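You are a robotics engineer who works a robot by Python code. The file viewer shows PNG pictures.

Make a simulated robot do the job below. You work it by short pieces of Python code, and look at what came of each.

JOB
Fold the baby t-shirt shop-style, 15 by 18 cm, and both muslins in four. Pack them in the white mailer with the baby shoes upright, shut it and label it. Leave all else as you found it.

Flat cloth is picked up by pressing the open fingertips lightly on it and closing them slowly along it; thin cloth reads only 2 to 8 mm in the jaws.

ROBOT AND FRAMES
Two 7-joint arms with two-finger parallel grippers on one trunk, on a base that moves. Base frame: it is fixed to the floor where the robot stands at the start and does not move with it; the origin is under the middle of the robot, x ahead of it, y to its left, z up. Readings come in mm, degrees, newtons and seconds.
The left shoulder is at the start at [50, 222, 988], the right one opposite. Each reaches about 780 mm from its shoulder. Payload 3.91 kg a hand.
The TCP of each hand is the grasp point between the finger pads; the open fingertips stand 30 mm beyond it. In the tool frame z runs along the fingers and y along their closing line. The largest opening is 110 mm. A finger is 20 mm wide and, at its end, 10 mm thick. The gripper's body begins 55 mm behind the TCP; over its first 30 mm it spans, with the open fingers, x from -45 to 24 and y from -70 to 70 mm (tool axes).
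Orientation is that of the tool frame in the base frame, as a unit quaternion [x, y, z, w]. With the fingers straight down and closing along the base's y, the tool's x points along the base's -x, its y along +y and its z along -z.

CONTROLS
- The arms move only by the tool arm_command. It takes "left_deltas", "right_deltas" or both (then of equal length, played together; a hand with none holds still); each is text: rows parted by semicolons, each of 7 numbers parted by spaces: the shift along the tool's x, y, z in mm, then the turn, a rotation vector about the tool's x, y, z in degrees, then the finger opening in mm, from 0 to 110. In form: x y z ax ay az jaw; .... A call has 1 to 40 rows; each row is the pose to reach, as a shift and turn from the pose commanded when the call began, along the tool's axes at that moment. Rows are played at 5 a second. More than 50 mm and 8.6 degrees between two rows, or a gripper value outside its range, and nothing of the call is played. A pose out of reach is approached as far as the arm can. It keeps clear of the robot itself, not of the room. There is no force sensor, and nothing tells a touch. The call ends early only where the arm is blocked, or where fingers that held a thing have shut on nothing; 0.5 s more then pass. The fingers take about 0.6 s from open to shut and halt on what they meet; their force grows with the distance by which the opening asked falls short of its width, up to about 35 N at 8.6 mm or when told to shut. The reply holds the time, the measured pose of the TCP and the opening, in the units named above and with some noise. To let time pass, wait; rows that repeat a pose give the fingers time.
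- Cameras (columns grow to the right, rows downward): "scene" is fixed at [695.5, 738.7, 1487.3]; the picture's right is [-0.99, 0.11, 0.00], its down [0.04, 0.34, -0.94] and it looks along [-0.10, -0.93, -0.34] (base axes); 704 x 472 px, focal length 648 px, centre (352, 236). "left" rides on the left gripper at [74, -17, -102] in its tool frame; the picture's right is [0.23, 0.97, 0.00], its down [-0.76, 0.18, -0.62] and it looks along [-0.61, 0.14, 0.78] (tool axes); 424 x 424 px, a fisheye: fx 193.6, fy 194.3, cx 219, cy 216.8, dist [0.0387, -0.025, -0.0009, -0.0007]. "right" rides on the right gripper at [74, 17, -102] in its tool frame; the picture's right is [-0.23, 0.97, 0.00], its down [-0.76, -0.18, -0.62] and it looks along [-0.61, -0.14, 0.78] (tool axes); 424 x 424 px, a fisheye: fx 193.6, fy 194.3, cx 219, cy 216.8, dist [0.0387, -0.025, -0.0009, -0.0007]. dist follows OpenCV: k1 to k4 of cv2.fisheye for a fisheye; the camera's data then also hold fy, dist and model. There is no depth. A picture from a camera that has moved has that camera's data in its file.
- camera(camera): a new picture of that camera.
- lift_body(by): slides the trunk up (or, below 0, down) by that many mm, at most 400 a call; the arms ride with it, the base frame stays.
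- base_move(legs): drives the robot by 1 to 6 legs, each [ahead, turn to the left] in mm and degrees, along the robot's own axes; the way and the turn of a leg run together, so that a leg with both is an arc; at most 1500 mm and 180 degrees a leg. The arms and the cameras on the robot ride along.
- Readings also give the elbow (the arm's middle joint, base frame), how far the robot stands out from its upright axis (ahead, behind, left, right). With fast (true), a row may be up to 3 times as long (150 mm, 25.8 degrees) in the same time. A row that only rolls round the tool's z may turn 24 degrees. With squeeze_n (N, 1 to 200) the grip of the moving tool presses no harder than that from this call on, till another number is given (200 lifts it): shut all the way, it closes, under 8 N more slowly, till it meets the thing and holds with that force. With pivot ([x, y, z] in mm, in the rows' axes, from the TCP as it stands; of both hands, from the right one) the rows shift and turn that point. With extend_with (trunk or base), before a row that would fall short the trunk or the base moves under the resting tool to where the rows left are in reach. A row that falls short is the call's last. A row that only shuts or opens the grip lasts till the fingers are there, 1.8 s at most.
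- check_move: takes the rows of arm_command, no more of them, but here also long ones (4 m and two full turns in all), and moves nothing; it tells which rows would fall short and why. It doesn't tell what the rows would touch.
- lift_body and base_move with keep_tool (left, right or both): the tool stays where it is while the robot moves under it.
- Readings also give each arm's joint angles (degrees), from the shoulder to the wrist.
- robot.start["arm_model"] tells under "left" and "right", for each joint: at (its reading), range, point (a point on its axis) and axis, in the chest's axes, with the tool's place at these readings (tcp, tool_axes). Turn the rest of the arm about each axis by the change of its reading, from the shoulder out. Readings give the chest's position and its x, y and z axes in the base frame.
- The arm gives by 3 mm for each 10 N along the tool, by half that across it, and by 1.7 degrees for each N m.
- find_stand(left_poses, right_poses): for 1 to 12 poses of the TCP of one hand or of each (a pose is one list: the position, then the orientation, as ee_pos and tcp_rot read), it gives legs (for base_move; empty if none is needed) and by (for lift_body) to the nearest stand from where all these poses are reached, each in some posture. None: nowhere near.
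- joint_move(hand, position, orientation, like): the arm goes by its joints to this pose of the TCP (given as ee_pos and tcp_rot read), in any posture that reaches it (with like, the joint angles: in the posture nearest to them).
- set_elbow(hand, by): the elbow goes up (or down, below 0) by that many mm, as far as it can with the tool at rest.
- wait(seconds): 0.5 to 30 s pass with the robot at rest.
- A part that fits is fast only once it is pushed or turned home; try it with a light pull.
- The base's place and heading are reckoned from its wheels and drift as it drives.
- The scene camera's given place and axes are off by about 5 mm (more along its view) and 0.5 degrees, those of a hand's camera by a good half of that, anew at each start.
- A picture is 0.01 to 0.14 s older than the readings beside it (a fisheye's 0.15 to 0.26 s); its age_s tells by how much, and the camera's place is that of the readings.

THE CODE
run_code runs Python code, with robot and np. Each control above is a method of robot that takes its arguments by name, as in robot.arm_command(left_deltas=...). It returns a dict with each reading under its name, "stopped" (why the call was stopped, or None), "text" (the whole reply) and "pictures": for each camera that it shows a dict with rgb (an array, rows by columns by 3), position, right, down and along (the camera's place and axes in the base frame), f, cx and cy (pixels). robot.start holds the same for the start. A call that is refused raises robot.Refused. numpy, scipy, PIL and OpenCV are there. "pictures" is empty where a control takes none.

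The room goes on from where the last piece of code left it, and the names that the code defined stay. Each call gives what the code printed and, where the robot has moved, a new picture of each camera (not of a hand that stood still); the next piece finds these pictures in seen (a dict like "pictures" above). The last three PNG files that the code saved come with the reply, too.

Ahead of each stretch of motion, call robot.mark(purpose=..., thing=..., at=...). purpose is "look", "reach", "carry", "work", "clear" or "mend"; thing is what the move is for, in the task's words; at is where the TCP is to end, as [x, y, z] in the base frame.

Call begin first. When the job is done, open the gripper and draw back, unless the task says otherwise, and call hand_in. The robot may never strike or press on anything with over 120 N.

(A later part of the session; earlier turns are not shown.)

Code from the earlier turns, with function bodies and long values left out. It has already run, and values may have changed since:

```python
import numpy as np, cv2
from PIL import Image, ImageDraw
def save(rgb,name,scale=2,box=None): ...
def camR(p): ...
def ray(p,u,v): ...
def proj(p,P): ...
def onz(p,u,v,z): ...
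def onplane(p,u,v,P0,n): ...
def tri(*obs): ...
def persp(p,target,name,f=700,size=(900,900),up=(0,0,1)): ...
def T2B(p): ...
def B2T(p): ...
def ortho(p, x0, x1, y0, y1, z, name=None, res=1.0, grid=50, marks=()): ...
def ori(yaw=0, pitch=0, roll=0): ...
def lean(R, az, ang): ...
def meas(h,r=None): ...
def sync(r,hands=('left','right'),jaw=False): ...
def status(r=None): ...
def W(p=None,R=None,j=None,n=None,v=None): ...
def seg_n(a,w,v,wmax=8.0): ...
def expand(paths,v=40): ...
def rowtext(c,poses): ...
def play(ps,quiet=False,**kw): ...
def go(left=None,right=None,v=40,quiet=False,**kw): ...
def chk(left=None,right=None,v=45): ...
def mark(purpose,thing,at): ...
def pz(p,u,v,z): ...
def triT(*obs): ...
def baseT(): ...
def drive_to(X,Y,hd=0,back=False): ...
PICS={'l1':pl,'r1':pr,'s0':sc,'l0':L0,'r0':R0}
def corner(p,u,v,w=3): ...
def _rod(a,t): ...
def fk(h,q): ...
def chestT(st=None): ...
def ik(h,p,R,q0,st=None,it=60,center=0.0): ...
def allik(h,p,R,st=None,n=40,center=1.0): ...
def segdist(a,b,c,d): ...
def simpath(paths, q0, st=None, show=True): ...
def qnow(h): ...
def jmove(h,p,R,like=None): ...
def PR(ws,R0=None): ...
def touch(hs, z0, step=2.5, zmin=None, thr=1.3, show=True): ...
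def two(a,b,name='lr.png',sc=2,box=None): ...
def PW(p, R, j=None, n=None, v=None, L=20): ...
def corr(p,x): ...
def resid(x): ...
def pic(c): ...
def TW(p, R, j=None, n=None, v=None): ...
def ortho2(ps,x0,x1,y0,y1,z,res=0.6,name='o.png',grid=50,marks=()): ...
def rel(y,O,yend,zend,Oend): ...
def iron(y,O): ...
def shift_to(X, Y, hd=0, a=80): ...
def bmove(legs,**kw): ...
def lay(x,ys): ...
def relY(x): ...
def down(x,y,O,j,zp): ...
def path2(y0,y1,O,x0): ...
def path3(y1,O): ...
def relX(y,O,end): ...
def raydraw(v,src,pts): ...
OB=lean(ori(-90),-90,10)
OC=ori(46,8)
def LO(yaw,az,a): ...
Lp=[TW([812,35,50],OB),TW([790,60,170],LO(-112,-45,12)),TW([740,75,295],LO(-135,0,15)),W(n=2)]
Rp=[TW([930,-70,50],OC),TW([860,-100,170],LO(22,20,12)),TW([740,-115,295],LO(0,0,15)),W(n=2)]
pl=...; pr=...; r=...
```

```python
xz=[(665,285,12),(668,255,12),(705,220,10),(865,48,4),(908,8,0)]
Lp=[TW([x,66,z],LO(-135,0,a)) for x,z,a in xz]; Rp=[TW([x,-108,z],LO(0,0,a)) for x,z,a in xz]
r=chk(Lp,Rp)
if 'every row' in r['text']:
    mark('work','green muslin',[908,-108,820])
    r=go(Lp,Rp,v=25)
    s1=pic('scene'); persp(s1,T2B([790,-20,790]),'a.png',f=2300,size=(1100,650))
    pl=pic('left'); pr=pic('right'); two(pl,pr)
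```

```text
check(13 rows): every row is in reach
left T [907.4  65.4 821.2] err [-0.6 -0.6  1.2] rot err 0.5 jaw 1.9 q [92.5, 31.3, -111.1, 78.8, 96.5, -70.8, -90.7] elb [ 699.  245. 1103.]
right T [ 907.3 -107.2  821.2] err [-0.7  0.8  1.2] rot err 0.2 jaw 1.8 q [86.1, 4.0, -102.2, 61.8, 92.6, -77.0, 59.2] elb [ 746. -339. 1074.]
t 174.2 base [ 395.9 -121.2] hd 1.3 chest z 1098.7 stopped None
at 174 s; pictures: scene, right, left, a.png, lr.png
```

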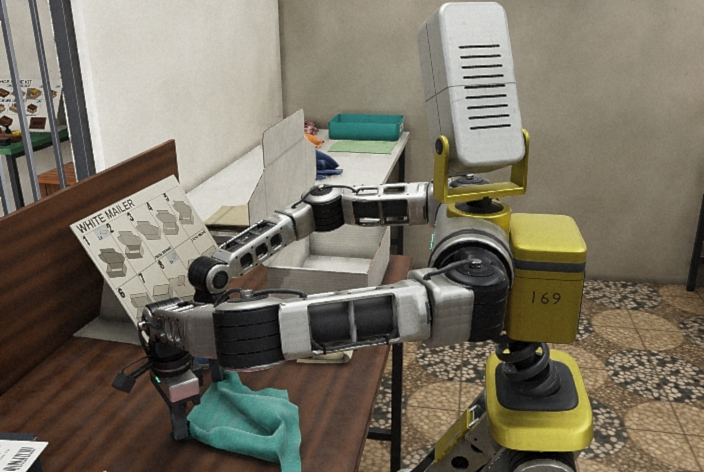

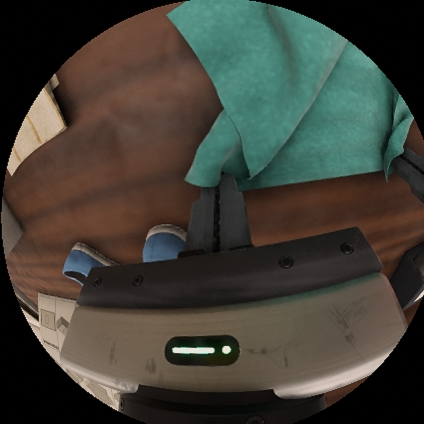

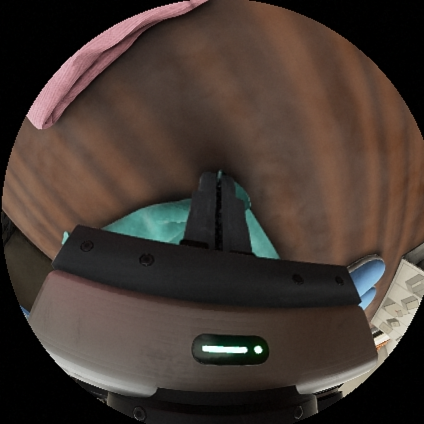

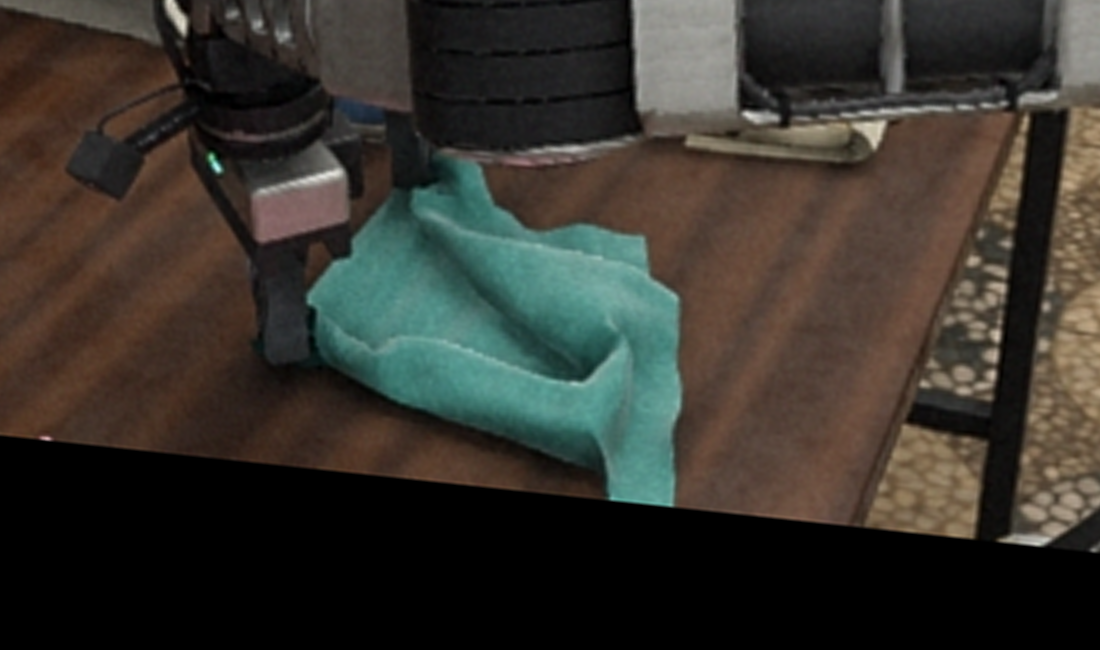

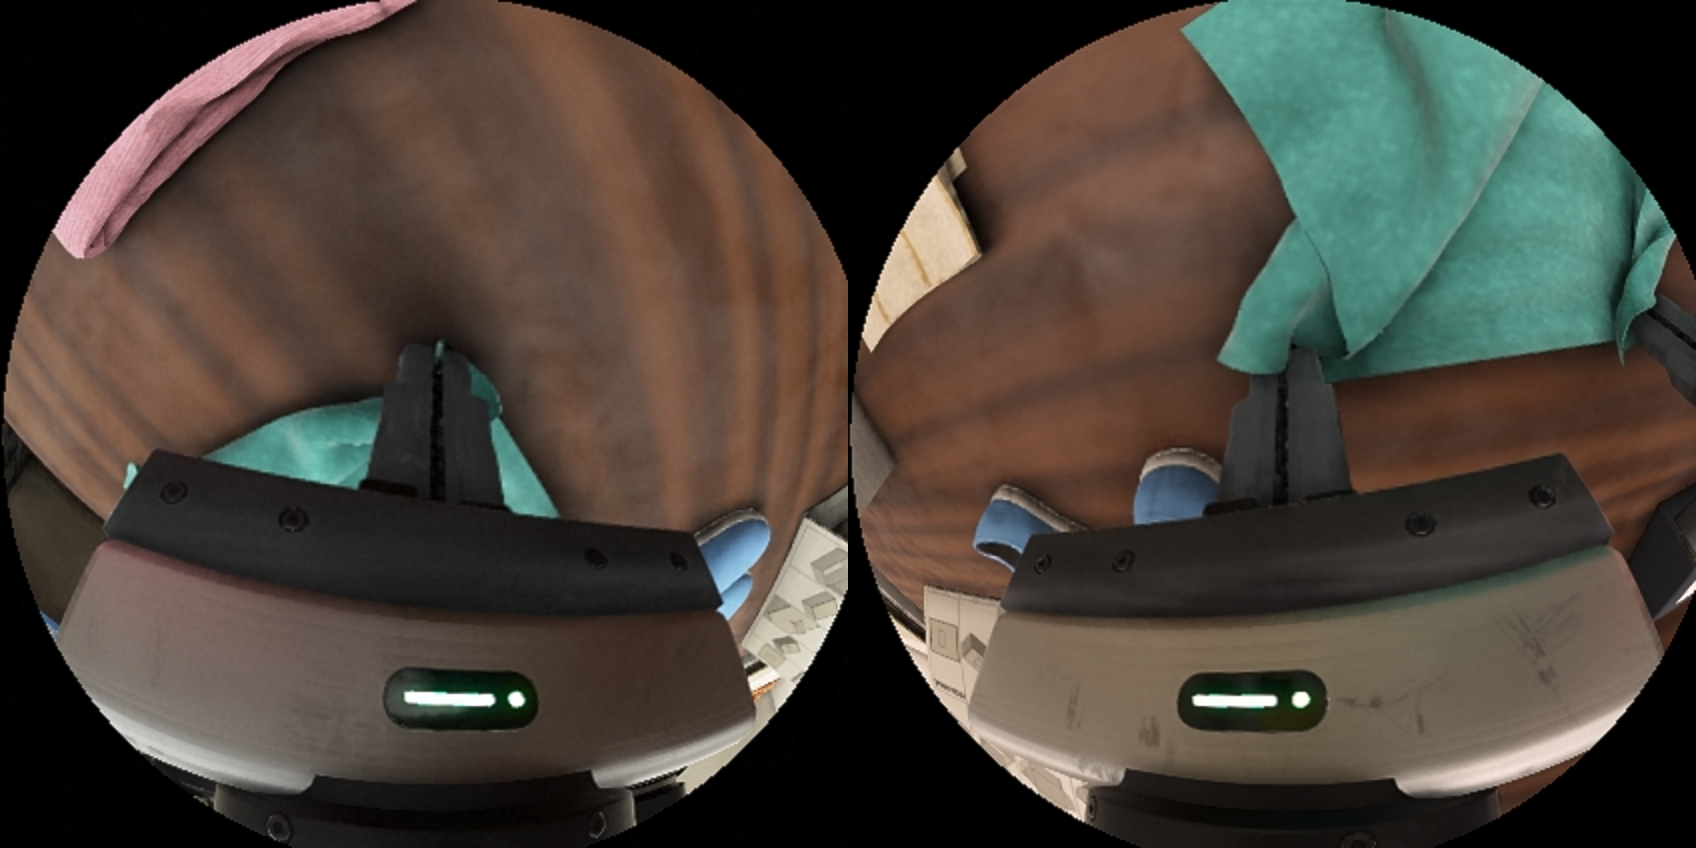

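```python
mark('clear','green muslin',[800,-130,970])
Lp=[TW([908,72,3],LO(-135,0,0),30,n=4),TW([908,80,45],LO(-130,0,0),34),TW([810,110,170],ori(-50),80)]
Rp=[TW([908,-120,3],ori(),30,n=4),TW([905,-122,45],ori(),34),TW([810,-110,170],ori(20),80)]
r=go(Lp,Rp,v=35)
pl=pic('left'); pr=pic('right'); PICS['l16']=pl; PICS['r16']=pr
ortho2([pl,pr],620,980,-200,200,787,res=0.5,grid=25)
s1=pic('scene'); persp(s1,T2B([790,-20,790]),'a.png',f=2300,size=(1100,650))
```

```text
left T [810.3 110.2 982.3] err [0.3 0.2 0.3] rot err 0.2 jaw 79.8 q [118.2, 50.8, -111.3, 107.3, 106.9, -86.0, 1.3] elb [ 615.  323. 1186.]
right T [ 810.2 -110.2  982.7] err [ 0.2 -0.2  0.7] rot err 0.2 jaw 80.2 q [102.6, 13.7, -91.2, 91.6, 102.2, -91.5, 59.3] elb [ 737. -389. 1161.]
t 178.0 base [ 395.9 -121.2] hd 1.3 chest z 1097.2 stopped None
at 178 s; pictures: scene, right, left, o.png, a.png
```

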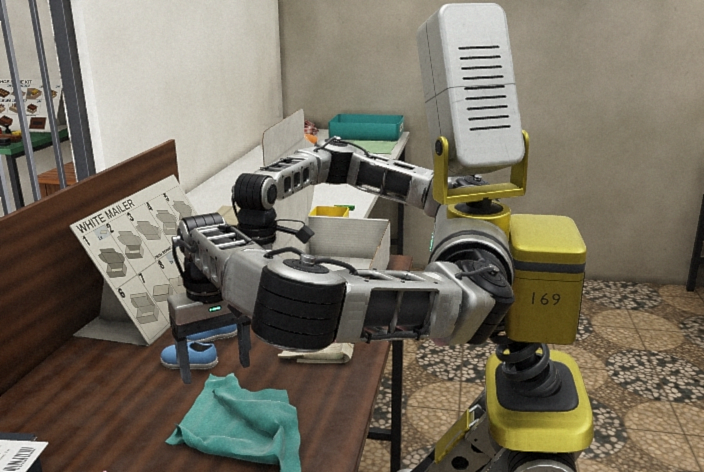

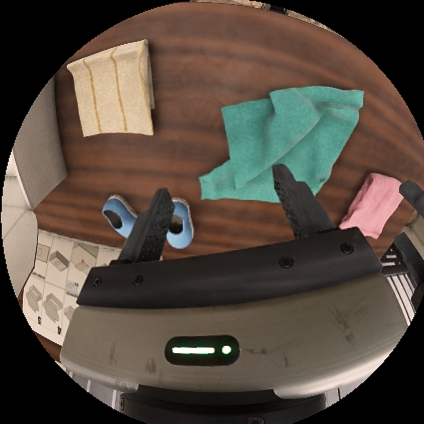

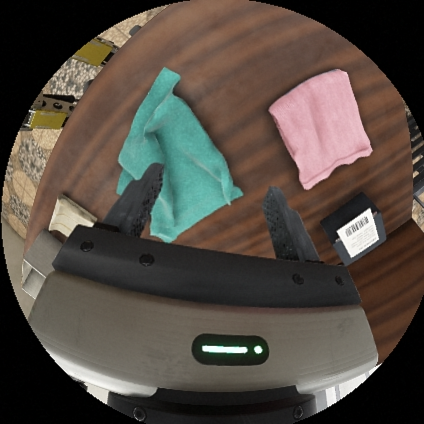

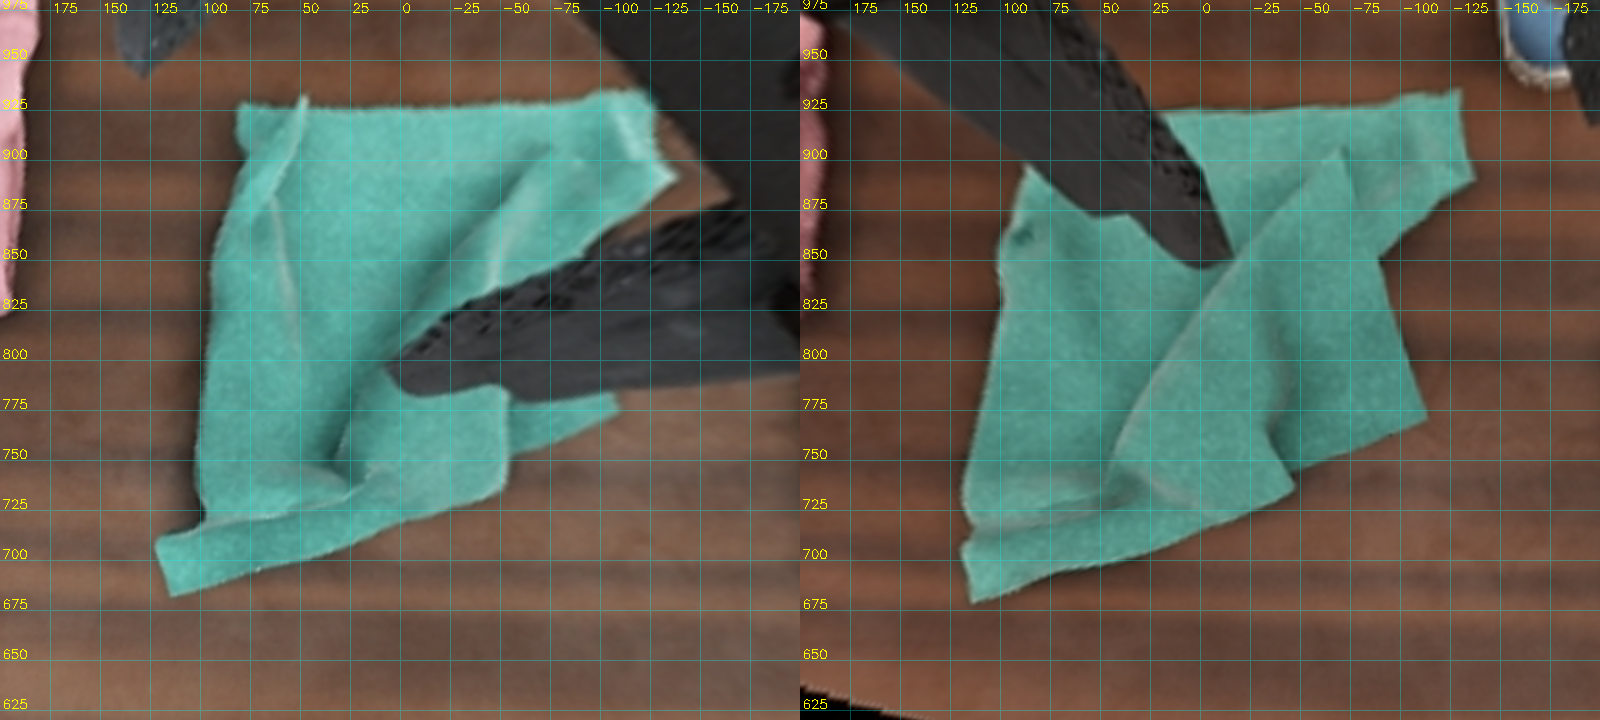

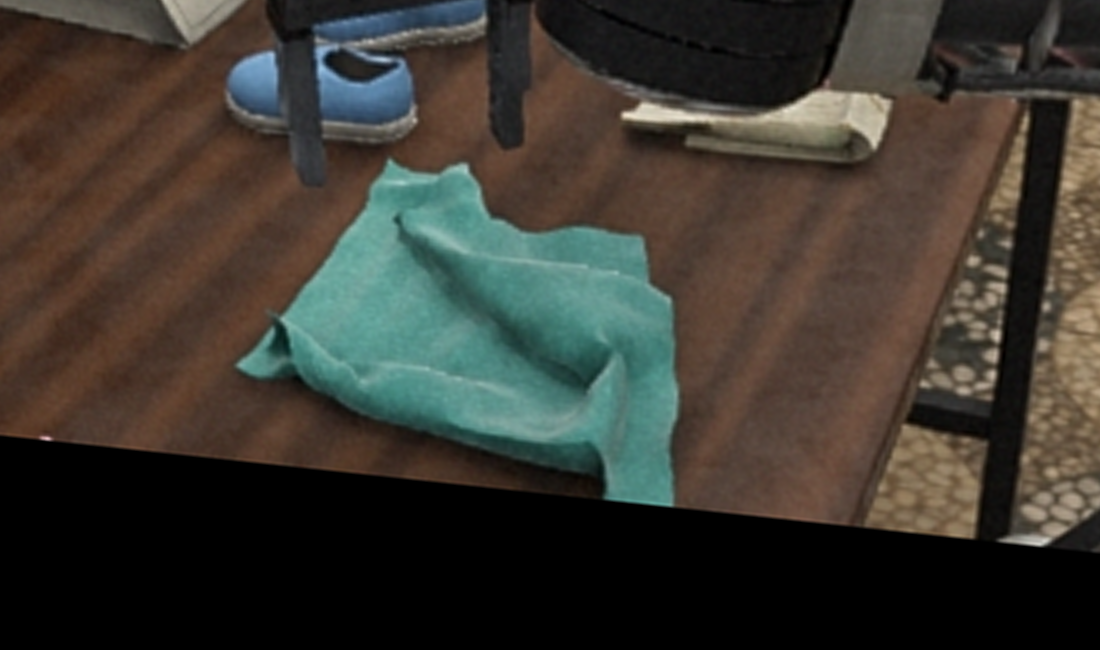

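```python
mark('reach','green muslin',[777,-103,812])
OLb=ori(-20); ORd=ori(20)
r=go([TW([919,76,40],OLb,0)],[TW([777,-102,40],ORd,0)],v=35)
pl=pic('left'); pr=pic('right')
a=ortho(pl,820,980,10,170,784,'/tmp/_a.bmp',res=0.22,grid=10); b=ortho(pr,690,850,-170,-10,784,'/tmp/_a.bmp',res=0.22,grid=10)
Image.fromarray(np.hstack([a,b])).save('o.png')
```

```text
left T [919.1  76.2 850.9] err [ 0.1  0.2 -1.1] rot err 0.2 jaw 0.0 q [98.8, 30.5, -116.0, 76.6, 103.0, -70.9, 21.0] elb [ 698.  241. 1130.]
right T [ 776.8 -101.9  851.6] err [-0.2  0.1 -0.4] rot err 0.3 jaw 0.0 q [90.7, 12.4, -101.3, 98.6, 88.8, -79.1, 67.6] elb [ 745. -382. 1098.]
t 179.6 base [ 395.9 -121.2] hd 1.3 chest z 1098.1 stopped None
at 180 s; pictures: scene, right, left, o.png
```

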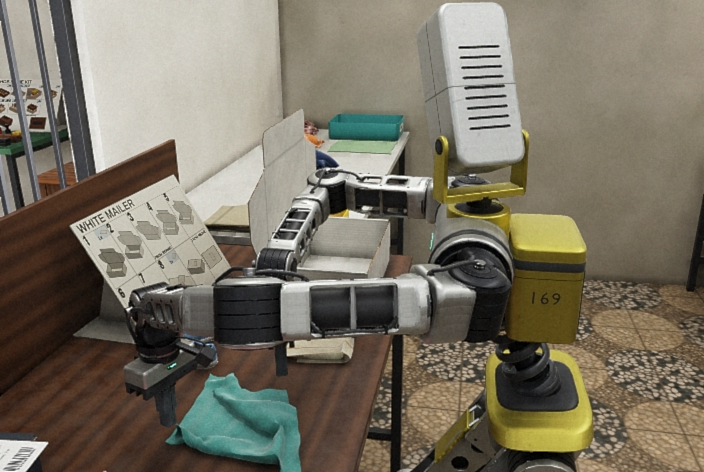

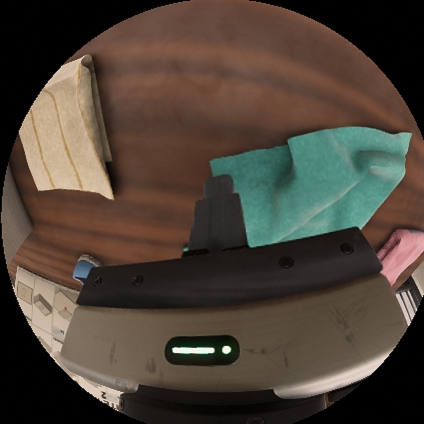

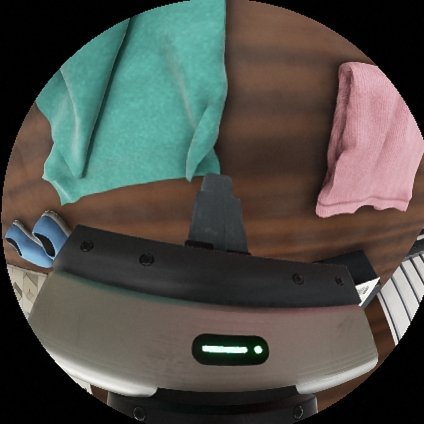

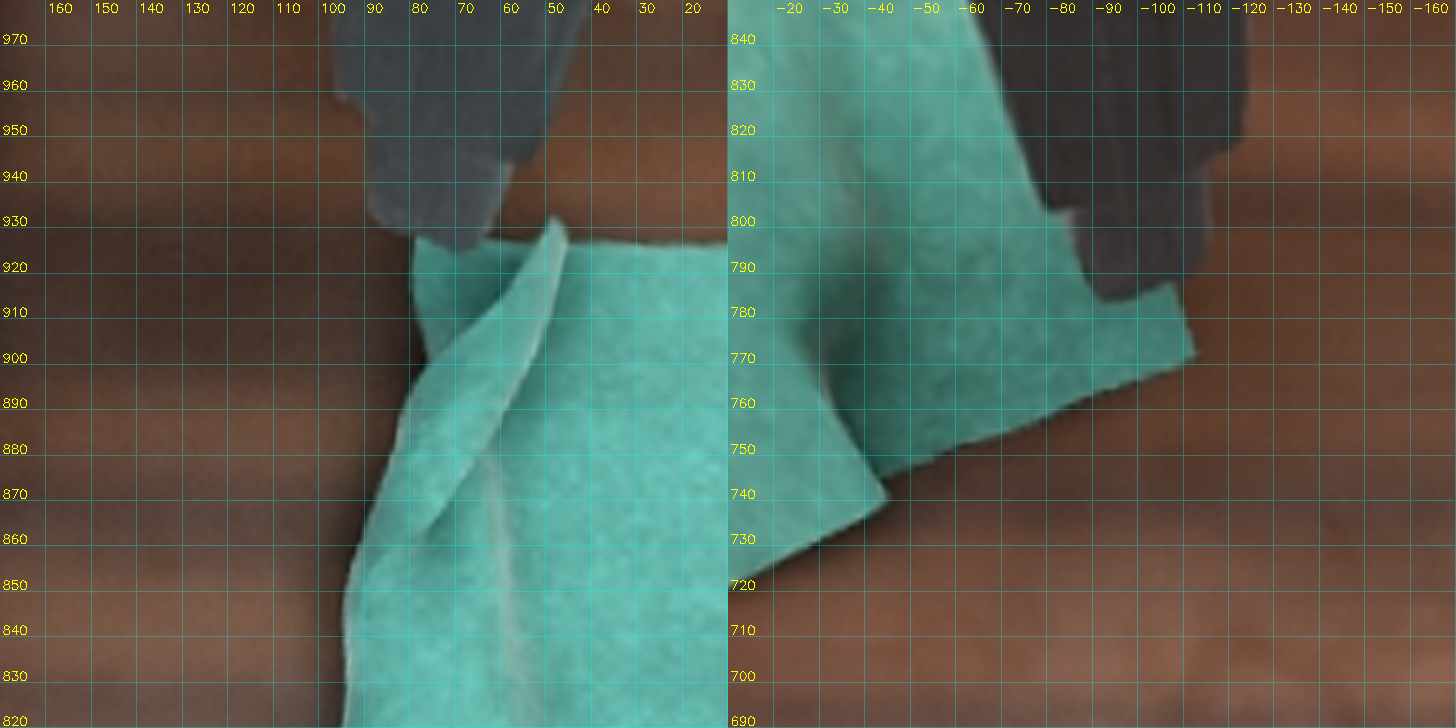

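```python
s1=pic('scene'); Bp=T2B([905,65,792])
acc=np.mean([pic('scene')['rgb'].astype(float) for i in range(6)],0); s2=dict(s1); s2['rgb']=acc
accl=np.mean([pic('left')['rgb'].astype(float) for i in range(6)],0); pl2=dict(pl); pl2['rgb']=accl
def enh(im): 
    g=im.astype(float); return np.clip((g-40)*1.5,0,255).astype(np.uint8)
ims=[enh(persp(s2,Bp,None,f=5500,size=(600,600))['rgb']),enh(persp(pl2,Bp,None,f=1100,size=(600,600),up=tuple(T2B([1,0,0])))['rgb']),enh(persp(PICS['l16'],Bp,None,f=1900,size=(600,600),up=tuple(T2B([1,0,0])))['rgb'])]
Image.fromarray(np.hstack(ims)).save('a.png')
```

```text
at 180 s; pictures: a.png
```

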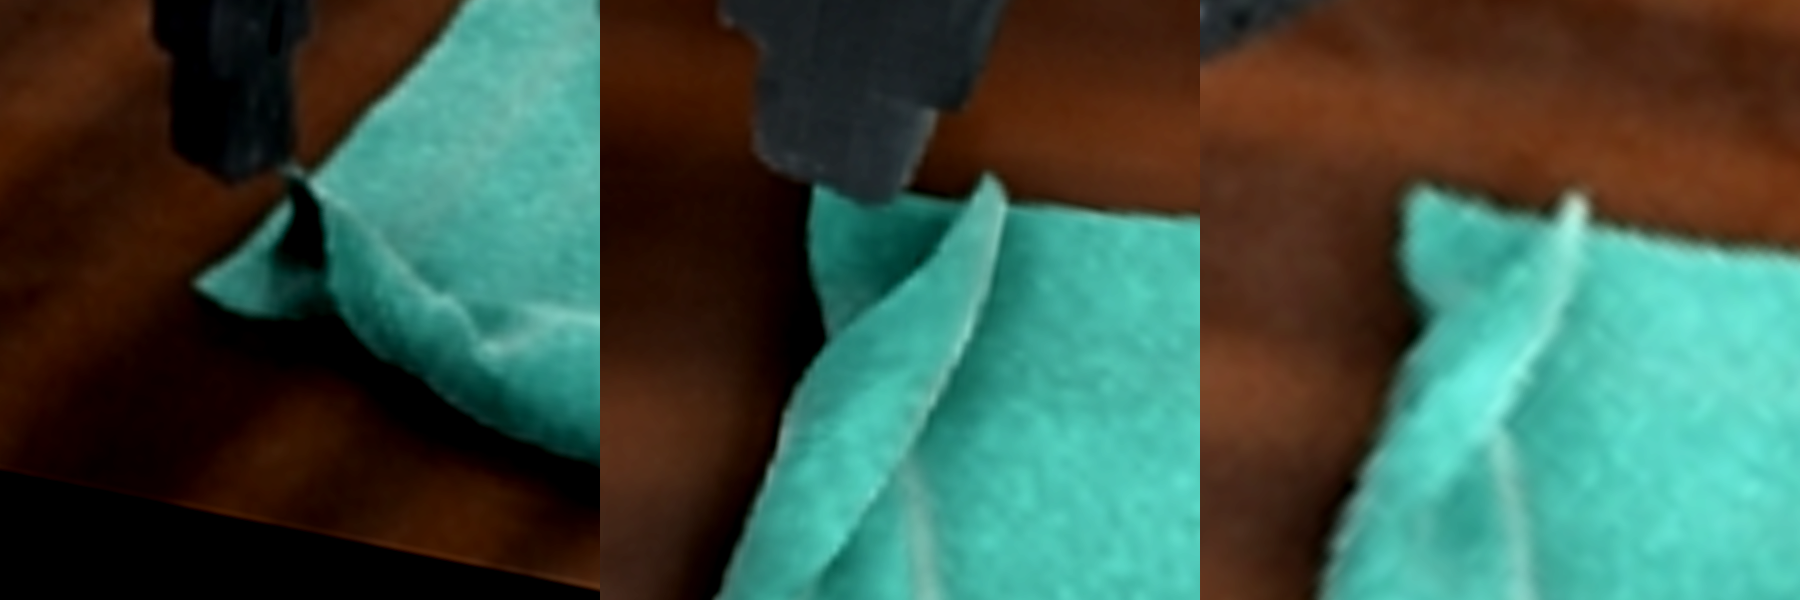

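```python
OA=ori(19); OD=ori(111)
Lp=[TW([800,95,65],ori(0),20),TW([700,92,30],OA,33)]; Rp=[TW([783,-97,45],ori(65),20),TW([791,-91,30],OD,34)]
r=chk(Lp,Rp)
if 'every row' in r['text']:
    mark('mend','green muslin',[700,92,812])
    r=go(Lp,Rp,v=30)
    pl=pic('left'); pr=pic('right')
    a=ortho(pl,640,800,10,170,784,'/tmp/_a.bmp',res=0.22,grid=10,marks=[(700,92)]); b=ortho(pr,720,880,-170,-10,784,'/tmp/_a.bmp',res=0.22,grid=10,marks=[(791,-91)])
    Image.fromarray(np.hstack([a,b])).save('o.png')
```

```text
check(12 rows): every row is in reach
left T [699.7  91.9 842. ] err [-0.3 -0.1  0. ] rot err 0.4 jaw 33.1 q [108.2, 56.4, -126.2, 133.2, 83.0, -67.8, 92.7] elb [ 606.  342. 1142.]
right T [791.4 -91.1 841.9] err [ 0.4 -0.1 -0.1] rot err 0.3 jaw 35.0 q [89.7, 9.9, -101.9, 93.1, 89.1, -78.2, -26.6] elb [ 746. -369. 1092.]
t 182.6 base [ 395.9 -121.2] hd 1.3 chest z 1097.5 stopped None
at 183 s; pictures: scene, right, left, o.png
```

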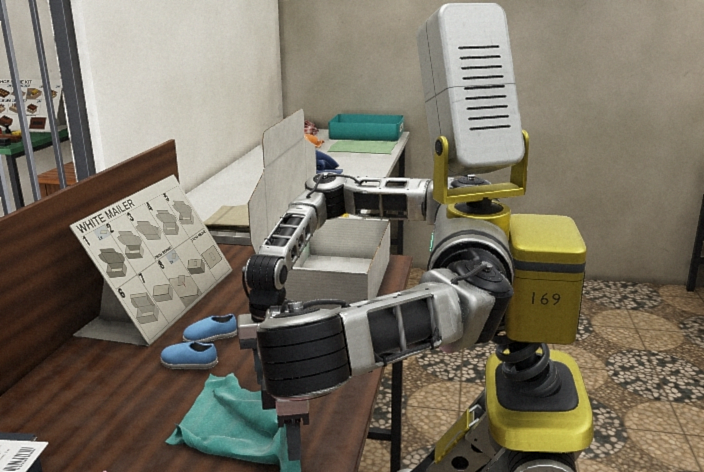

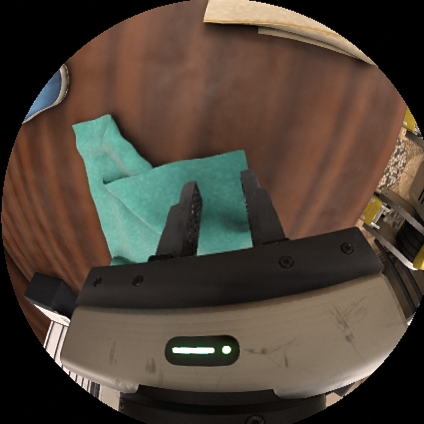

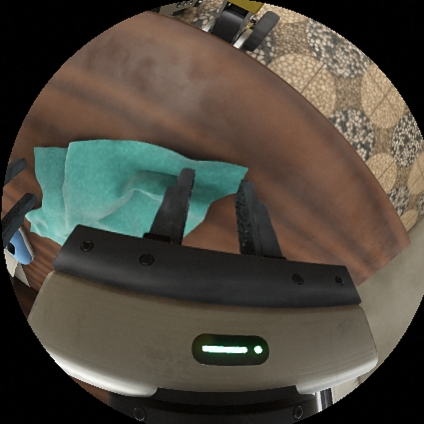

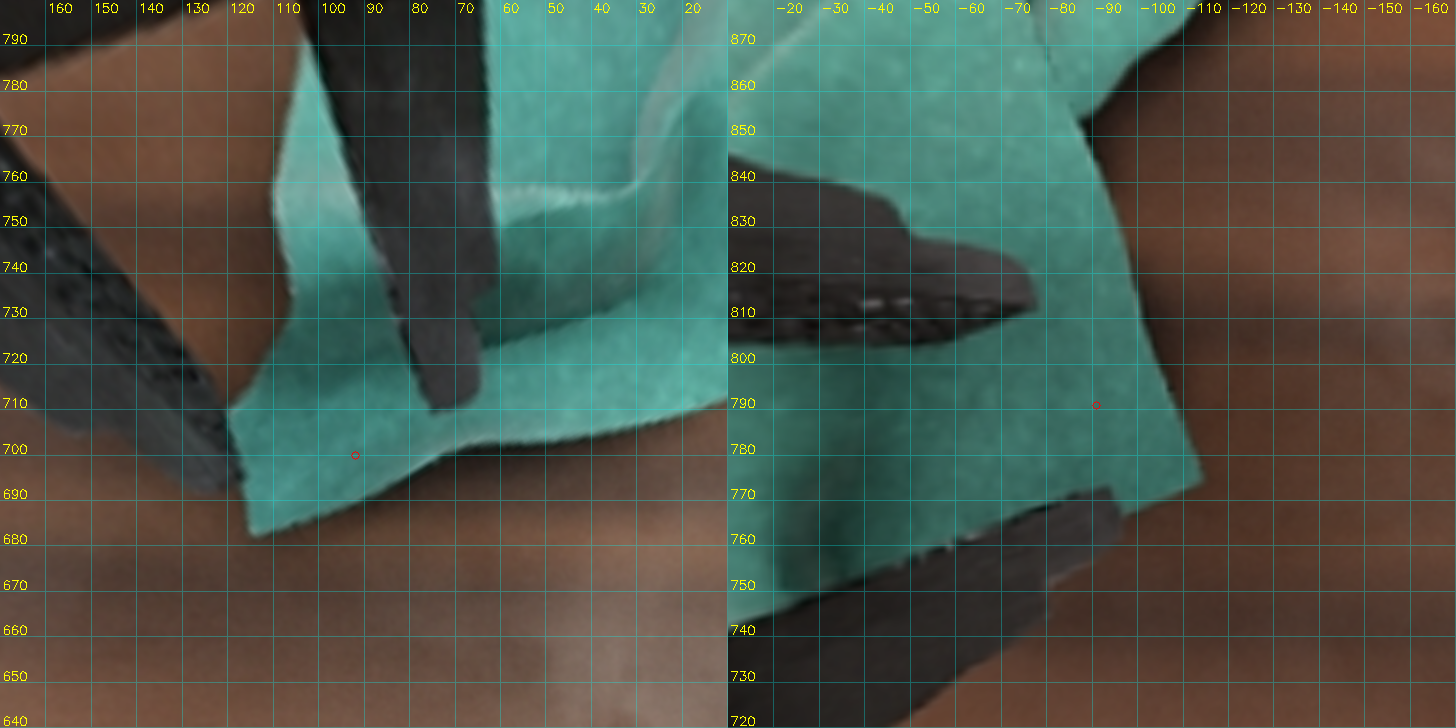

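```python
r=go([TW([700,92,5],OA,33,v=13),TW([700,92,-3.5],OA,n=2),W(n=1)],[TW([792,-91,5],OD,34,v=13),TW([792,-91,-3.5],OD,n=2),W(n=1)])
r=go([W(j=0,n=7),W(n=2)],[W(j=0,n=7),W(n=2)])
Lp=[TW([715,88,60],ori(15)),TW([790,84,180],LO(5,0,8)),TW([850,85,300],LO(0,0,15))]
Rp=[TW([790,-98,60],ori(106)),TW([815,-112,180],LO(95,0,8)),TW([850,-115,300],LO(90,0,15))]
ok=r['left_gripper_width']>1 and r['right_gripper_width']>1
c=chk(Lp,Rp)
if ok and 'every row' in c['text']:
    mark('work','green muslin',[850,-115,1110])
    r=go(Lp,Rp,v=25)
s1=pic('scene'); save(s1['rgb'],'a.png',3.5,(110,200,390,460))
pl=pic('left'); pr=pic('right'); two(pl,pr)
```

```text
left T [700.   91.9 811.3] err [ 0.  -0.1  2.8] rot err 0.3 jaw 33.1 q [99.5, 56.1, -123.7, 131.0, 76.6, -67.1, 93.7] elb [ 611.  342. 1117.]
right T [792.  -91.4 810.8] err [-0.  -0.4  2.3] rot err 0.2 jaw 32.2 q [86.4, 9.2, -104.2, 91.3, 86.1, -75.4, -26.8] elb [ 746. -366. 1074.]
t 183.9 base [ 395.9 -121.2] hd 1.3 chest z 1097.8 stopped None
left T [700.3  91.7 811.3] err [ 0.3 -0.3  2.8] rot err 0.5 jaw 1.9 q [99.5, 56.2, -123.6, 131.2, 76.2, -67.2, 93.6] elb [ 611.  342. 1116.]
right T [792.  -90.9 810.8] err [0.  0.1 2.3] rot err 0.2 jaw 1.9 q [86.4, 9.2, -104.1, 91.4, 85.9, -75.4, -26.4] elb [ 746. -366. 1074.]
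t 187.3 base [ 395.9 -121.2] hd 1.3 chest z 1097.6 stopped None
check(9 rows): every row is in reach
left T [ 842.    85.4 1111.2] err [-0.2  0.4  0.2] rot err 0.3 jaw 1.9 q [127.3, 45.2, -101.0, 100.2, 106.5, -92.2, 52.2] elb [ 614.  302. 1231.]
right T [ 842.3 -115.  1111.3] err [ 0.  -0.   0.3] rot err 0.1 jaw 1.9 q [116.9, 12.8, -86.9, 85.2, 101.0, -97.0, -15.3] elb [ 713. -385. 1233.]
t 190.8 base [ 395.9 -121.2] hd 1.3 chest z 1098.3 stopped None
at 191 s; pictures: scene, right, left, a.png, lr.png
```

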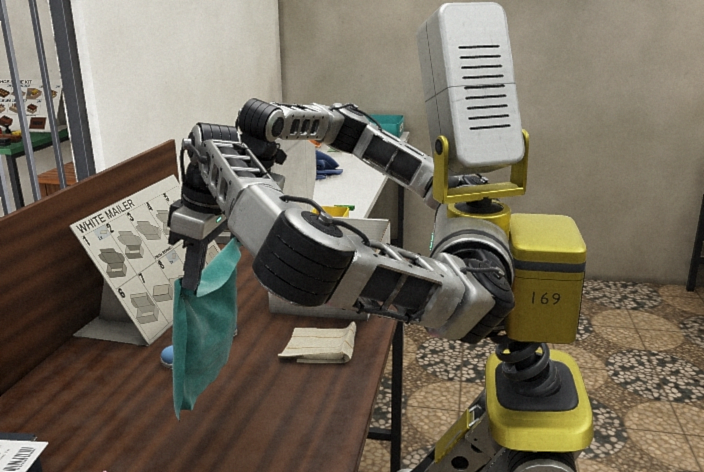

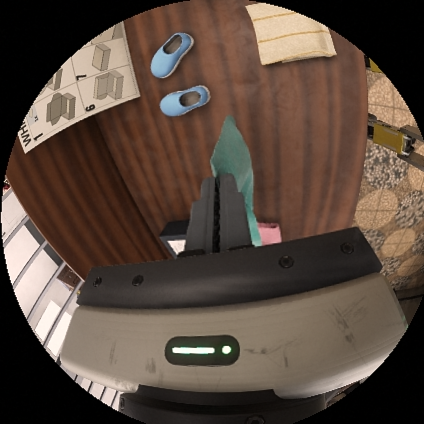

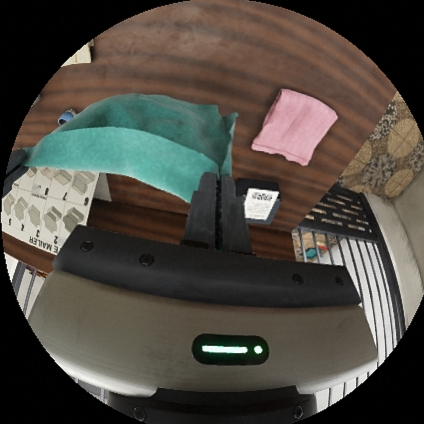

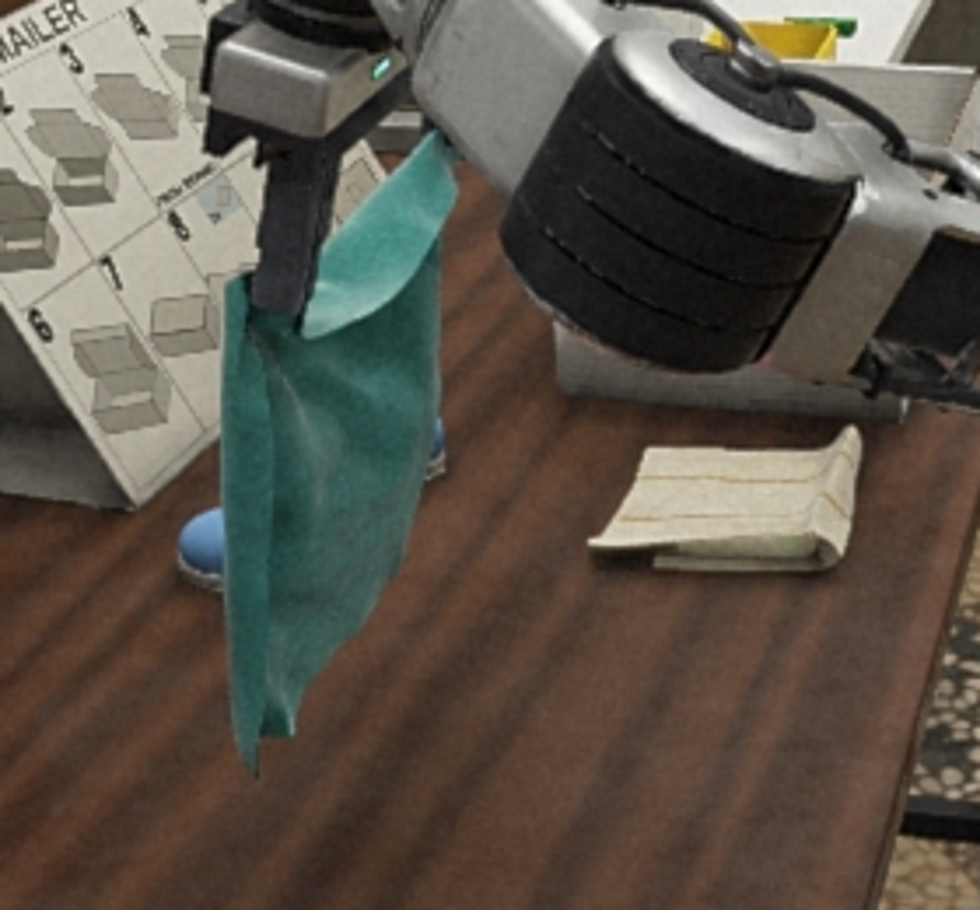

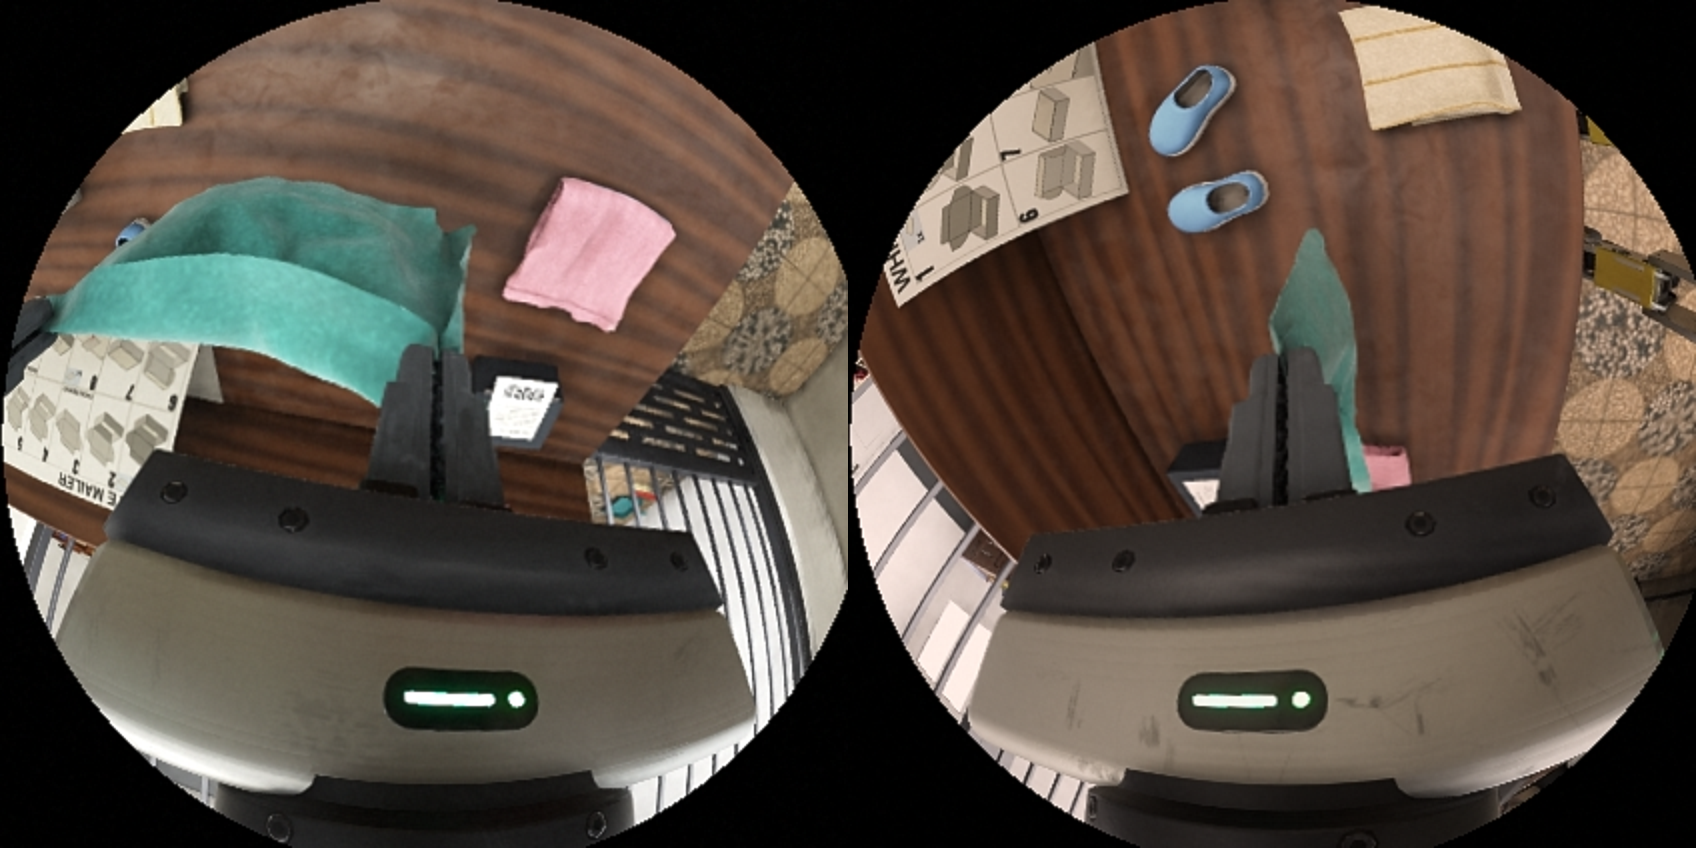

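```python
xz=[(935,290,18),(930,255,16),(893,218,13),(720,52,4),(668,8,0)]
Lp=[TW([x,102,z],LO(0,0,a)) for x,z,a in xz]; Rp=[TW([x,-106,z],LO(90,0,a)) for x,z,a in xz]
Lp2=[TW([660,102,-1],ori(0),0,n=2),TW([660,119,-1],ori(0),36,n=6)]; Rp2=[TW([660,-106,-1],ori(90),0,n=2),TW([643,-106,-1],ori(90),36,n=6)]
Lp3=[TW([660,119,40],ori(0),36,v=20),TW([800,110,170],ori(-25),60)]; Rp3=[TW([643,-106,40],ori(90),36,v=20),TW([800,-110,170],ori(40),60)]
c=chk(Lp+Lp2+Lp3,Rp+Rp2+Rp3)
if 'every row' in c['text']:
    mark('work','green muslin',[660,-106,812])
    r=go(Lp+Lp2,Rp+Rp2,v=25)
    mark('clear','green muslin',[800,-110,982])
    r=go(Lp3,Rp3,v=35)
    pl=pic('left'); pr=pic('right'); PICS['l17']=pl; PICS['r17']=pr
    ortho2([pl,pr],590,980,-200,200,785,res=0.5,grid=25)
    s1=pic('scene'); persp(s1,T2B([790,-20,790]),'a.png',f=2300,size=(1100,650))
```

```text
check(31 rows): every row is in reach
left T [660.  118.5 811.4] err [ 0.  -0.5  0.4] rot err 0.1 jaw 35.8 q [97.2, 67.1, -123.8, 138.9, 70.6, -70.3, 72.9] elb [ 563.  370. 1105.]
right T [ 643.2 -106.7  811.4] err [ 0.2 -0.7  0.4] rot err 0.1 jaw 35.8 q [87.3, 8.8, -108.6, 121.0, 77.8, -75.3, 25.7] elb [ 746. -364. 1079.]
t 199.2 base [ 395.9 -121.2] hd 1.3 chest z 1099.1 stopped None
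left T [800.1 110.5 982.5] err [0.1 0.5 0.5] rot err 0.2 jaw 60.2 q [115.1, 52.9, -106.6, 109.8, 105.2, -88.4, 28.0] elb [ 612.  329. 1174.]
right T [ 799.9 -110.   982.4] err [-0.1 -0.   0.4] rot err 0.3 jaw 59.8 q [103.5, 14.2, -91.9, 93.8, 103.4, -90.5, 41.0] elb [ 735. -391. 1165.]
t 201.8 base [ 395.9 -121.2] hd 1.3 chest z 1097.1 stopped None
at 202 s; pictures: scene, right, left, o.png, a.png
```

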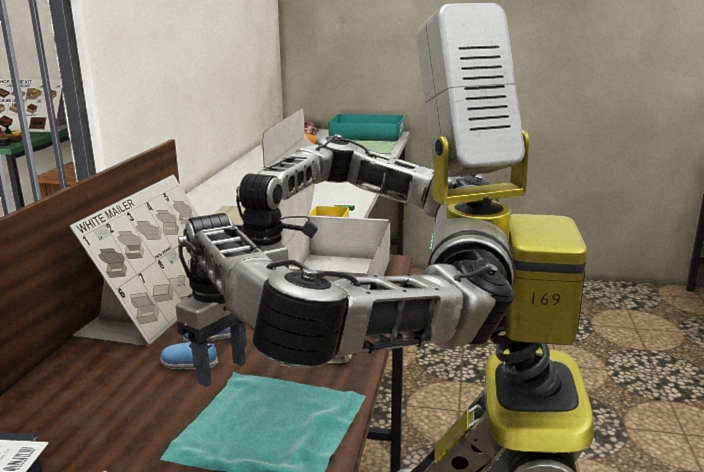

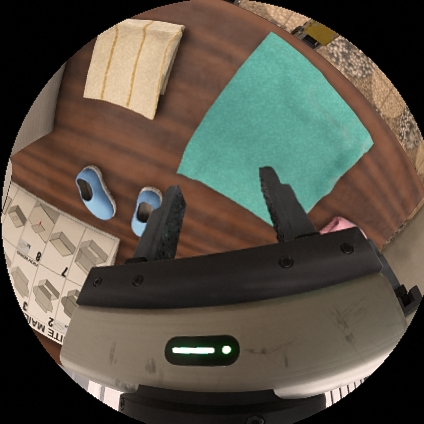

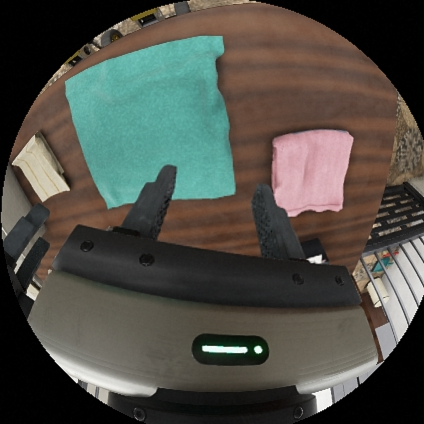

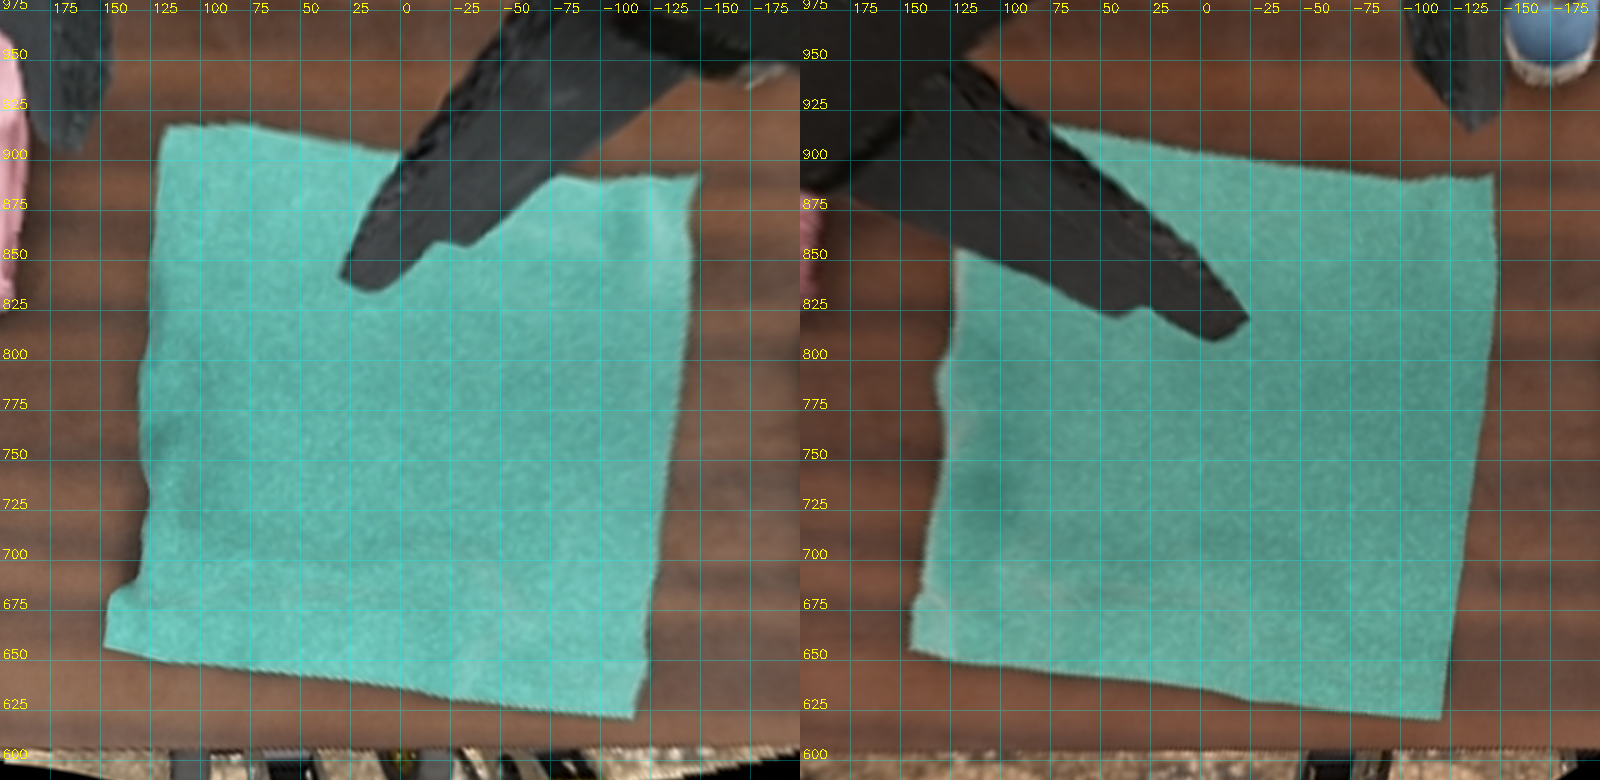

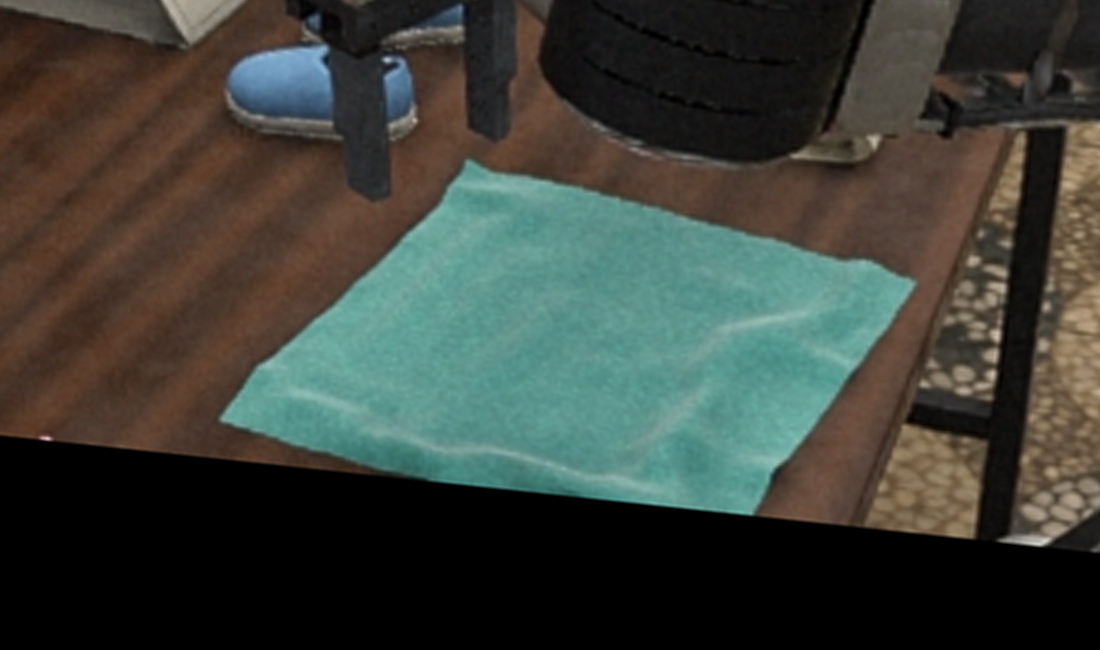

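```python
O6=ori(-6.5)
Lp=[TW([760,70,110],ori(-15),45)]+down(656,15,O6,36,-3.5); Rp=[TW([850,-60,110],ori(15),45)]+down(886,-11,O6,36,-3.5)
def lay1(x,y0):
    return [TW([x[0],y0,40],O6),TW([x[1],12,138],ori(0)),TW([x[1],5,116],ori(0)),TW([x[1],-24,88],ori(0,0,8)),TW([x[1],-95,22],ori(0,0,26)),TW([x[1],-118,7],ori(0,0,32))]
L2=lay1((656,655),15); R2=lay1((886,886.5),-11)
c=chk(Lp+L2,Rp+R2)
if 'every row' in c['text']:
    mark('reach','green muslin',[886,-11,809])
    r=go(Lp,Rp,v=35)
    mark('work','green muslin',[886,-11,809])
    r=go([W(j=0,n=7),W(n=2)],[W(j=0,n=7),W(n=2)])
    if r['left_gripper_width']>1 and r['right_gripper_width']>1:
        r=go(L2[:2],R2[:2],v=22)
    s1=pic('scene'); save(s1['rgb'],'a.png',3.5,(130,250,410,472))
    pl=pic('left'); pr=pic('right'); two(pl,pr,sc=3,box=(90,40,350,280))
```

```text
check(23 rows): every row is in reach
left T [655.7  14.8 811.3] err [-0.3 -0.2  2.8] rot err 0.3 jaw 35.0 q [95.4, 39.4, -120.5, 136.9, 72.2, -68.8, 91.9] elb [ 675.  281. 1111.]
right T [885.9 -11.  810.8] err [-0.1 -0.   2.3] rot err 0.2 jaw 34.7 q [83.6, -15.0, -103.8, 42.8, 94.6, -77.5, 65.9] elb [ 727. -243. 1062.]
t 204.6 base [ 395.9 -121.2] hd 1.3 chest z 1098.6 stopped None
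left T [655.4  14.3 811.3] err [-0.6 -0.7  2.8] rot err 0.2 jaw 1.9 q [95.4, 39.5, -120.4, 136.9, 72.4, -68.7, 91.4] elb [ 674.  281. 1111.]
right T [886.2 -11.1 810.8] err [ 0.2 -0.1  2.3] rot err 0.0 jaw 1.9 q [83.6, -14.9, -103.6, 43.0, 94.6, -77.4, 66.0] elb [ 727. -243. 1062.]
t 208.0 base [ 395.9 -121.2] hd 1.3 chest z 1098.3 stopped None
left T [655.   12.3 950.6] err [-0.   0.3  0.6] rot err 0.1 jaw 1.9 q [114.4, 44.0, -103.0, 140.1, 104.6, -79.5, 91.2] elb [ 642.  298. 1187.]
right T [886.4  11.9 950.2] err [-0.1 -0.1  0.2] rot err 0.2 jaw 1.9 q [97.4, -18.7, -94.8, 38.7, 100.1, -90.9, 58.7] elb [ 719. -224. 1132.]
t 209.9 base [ 395.9 -121.2] hd 1.3 chest z 1097.6 stopped None
at 210 s; pictures: scene, right, left, a.png, lr.png
```

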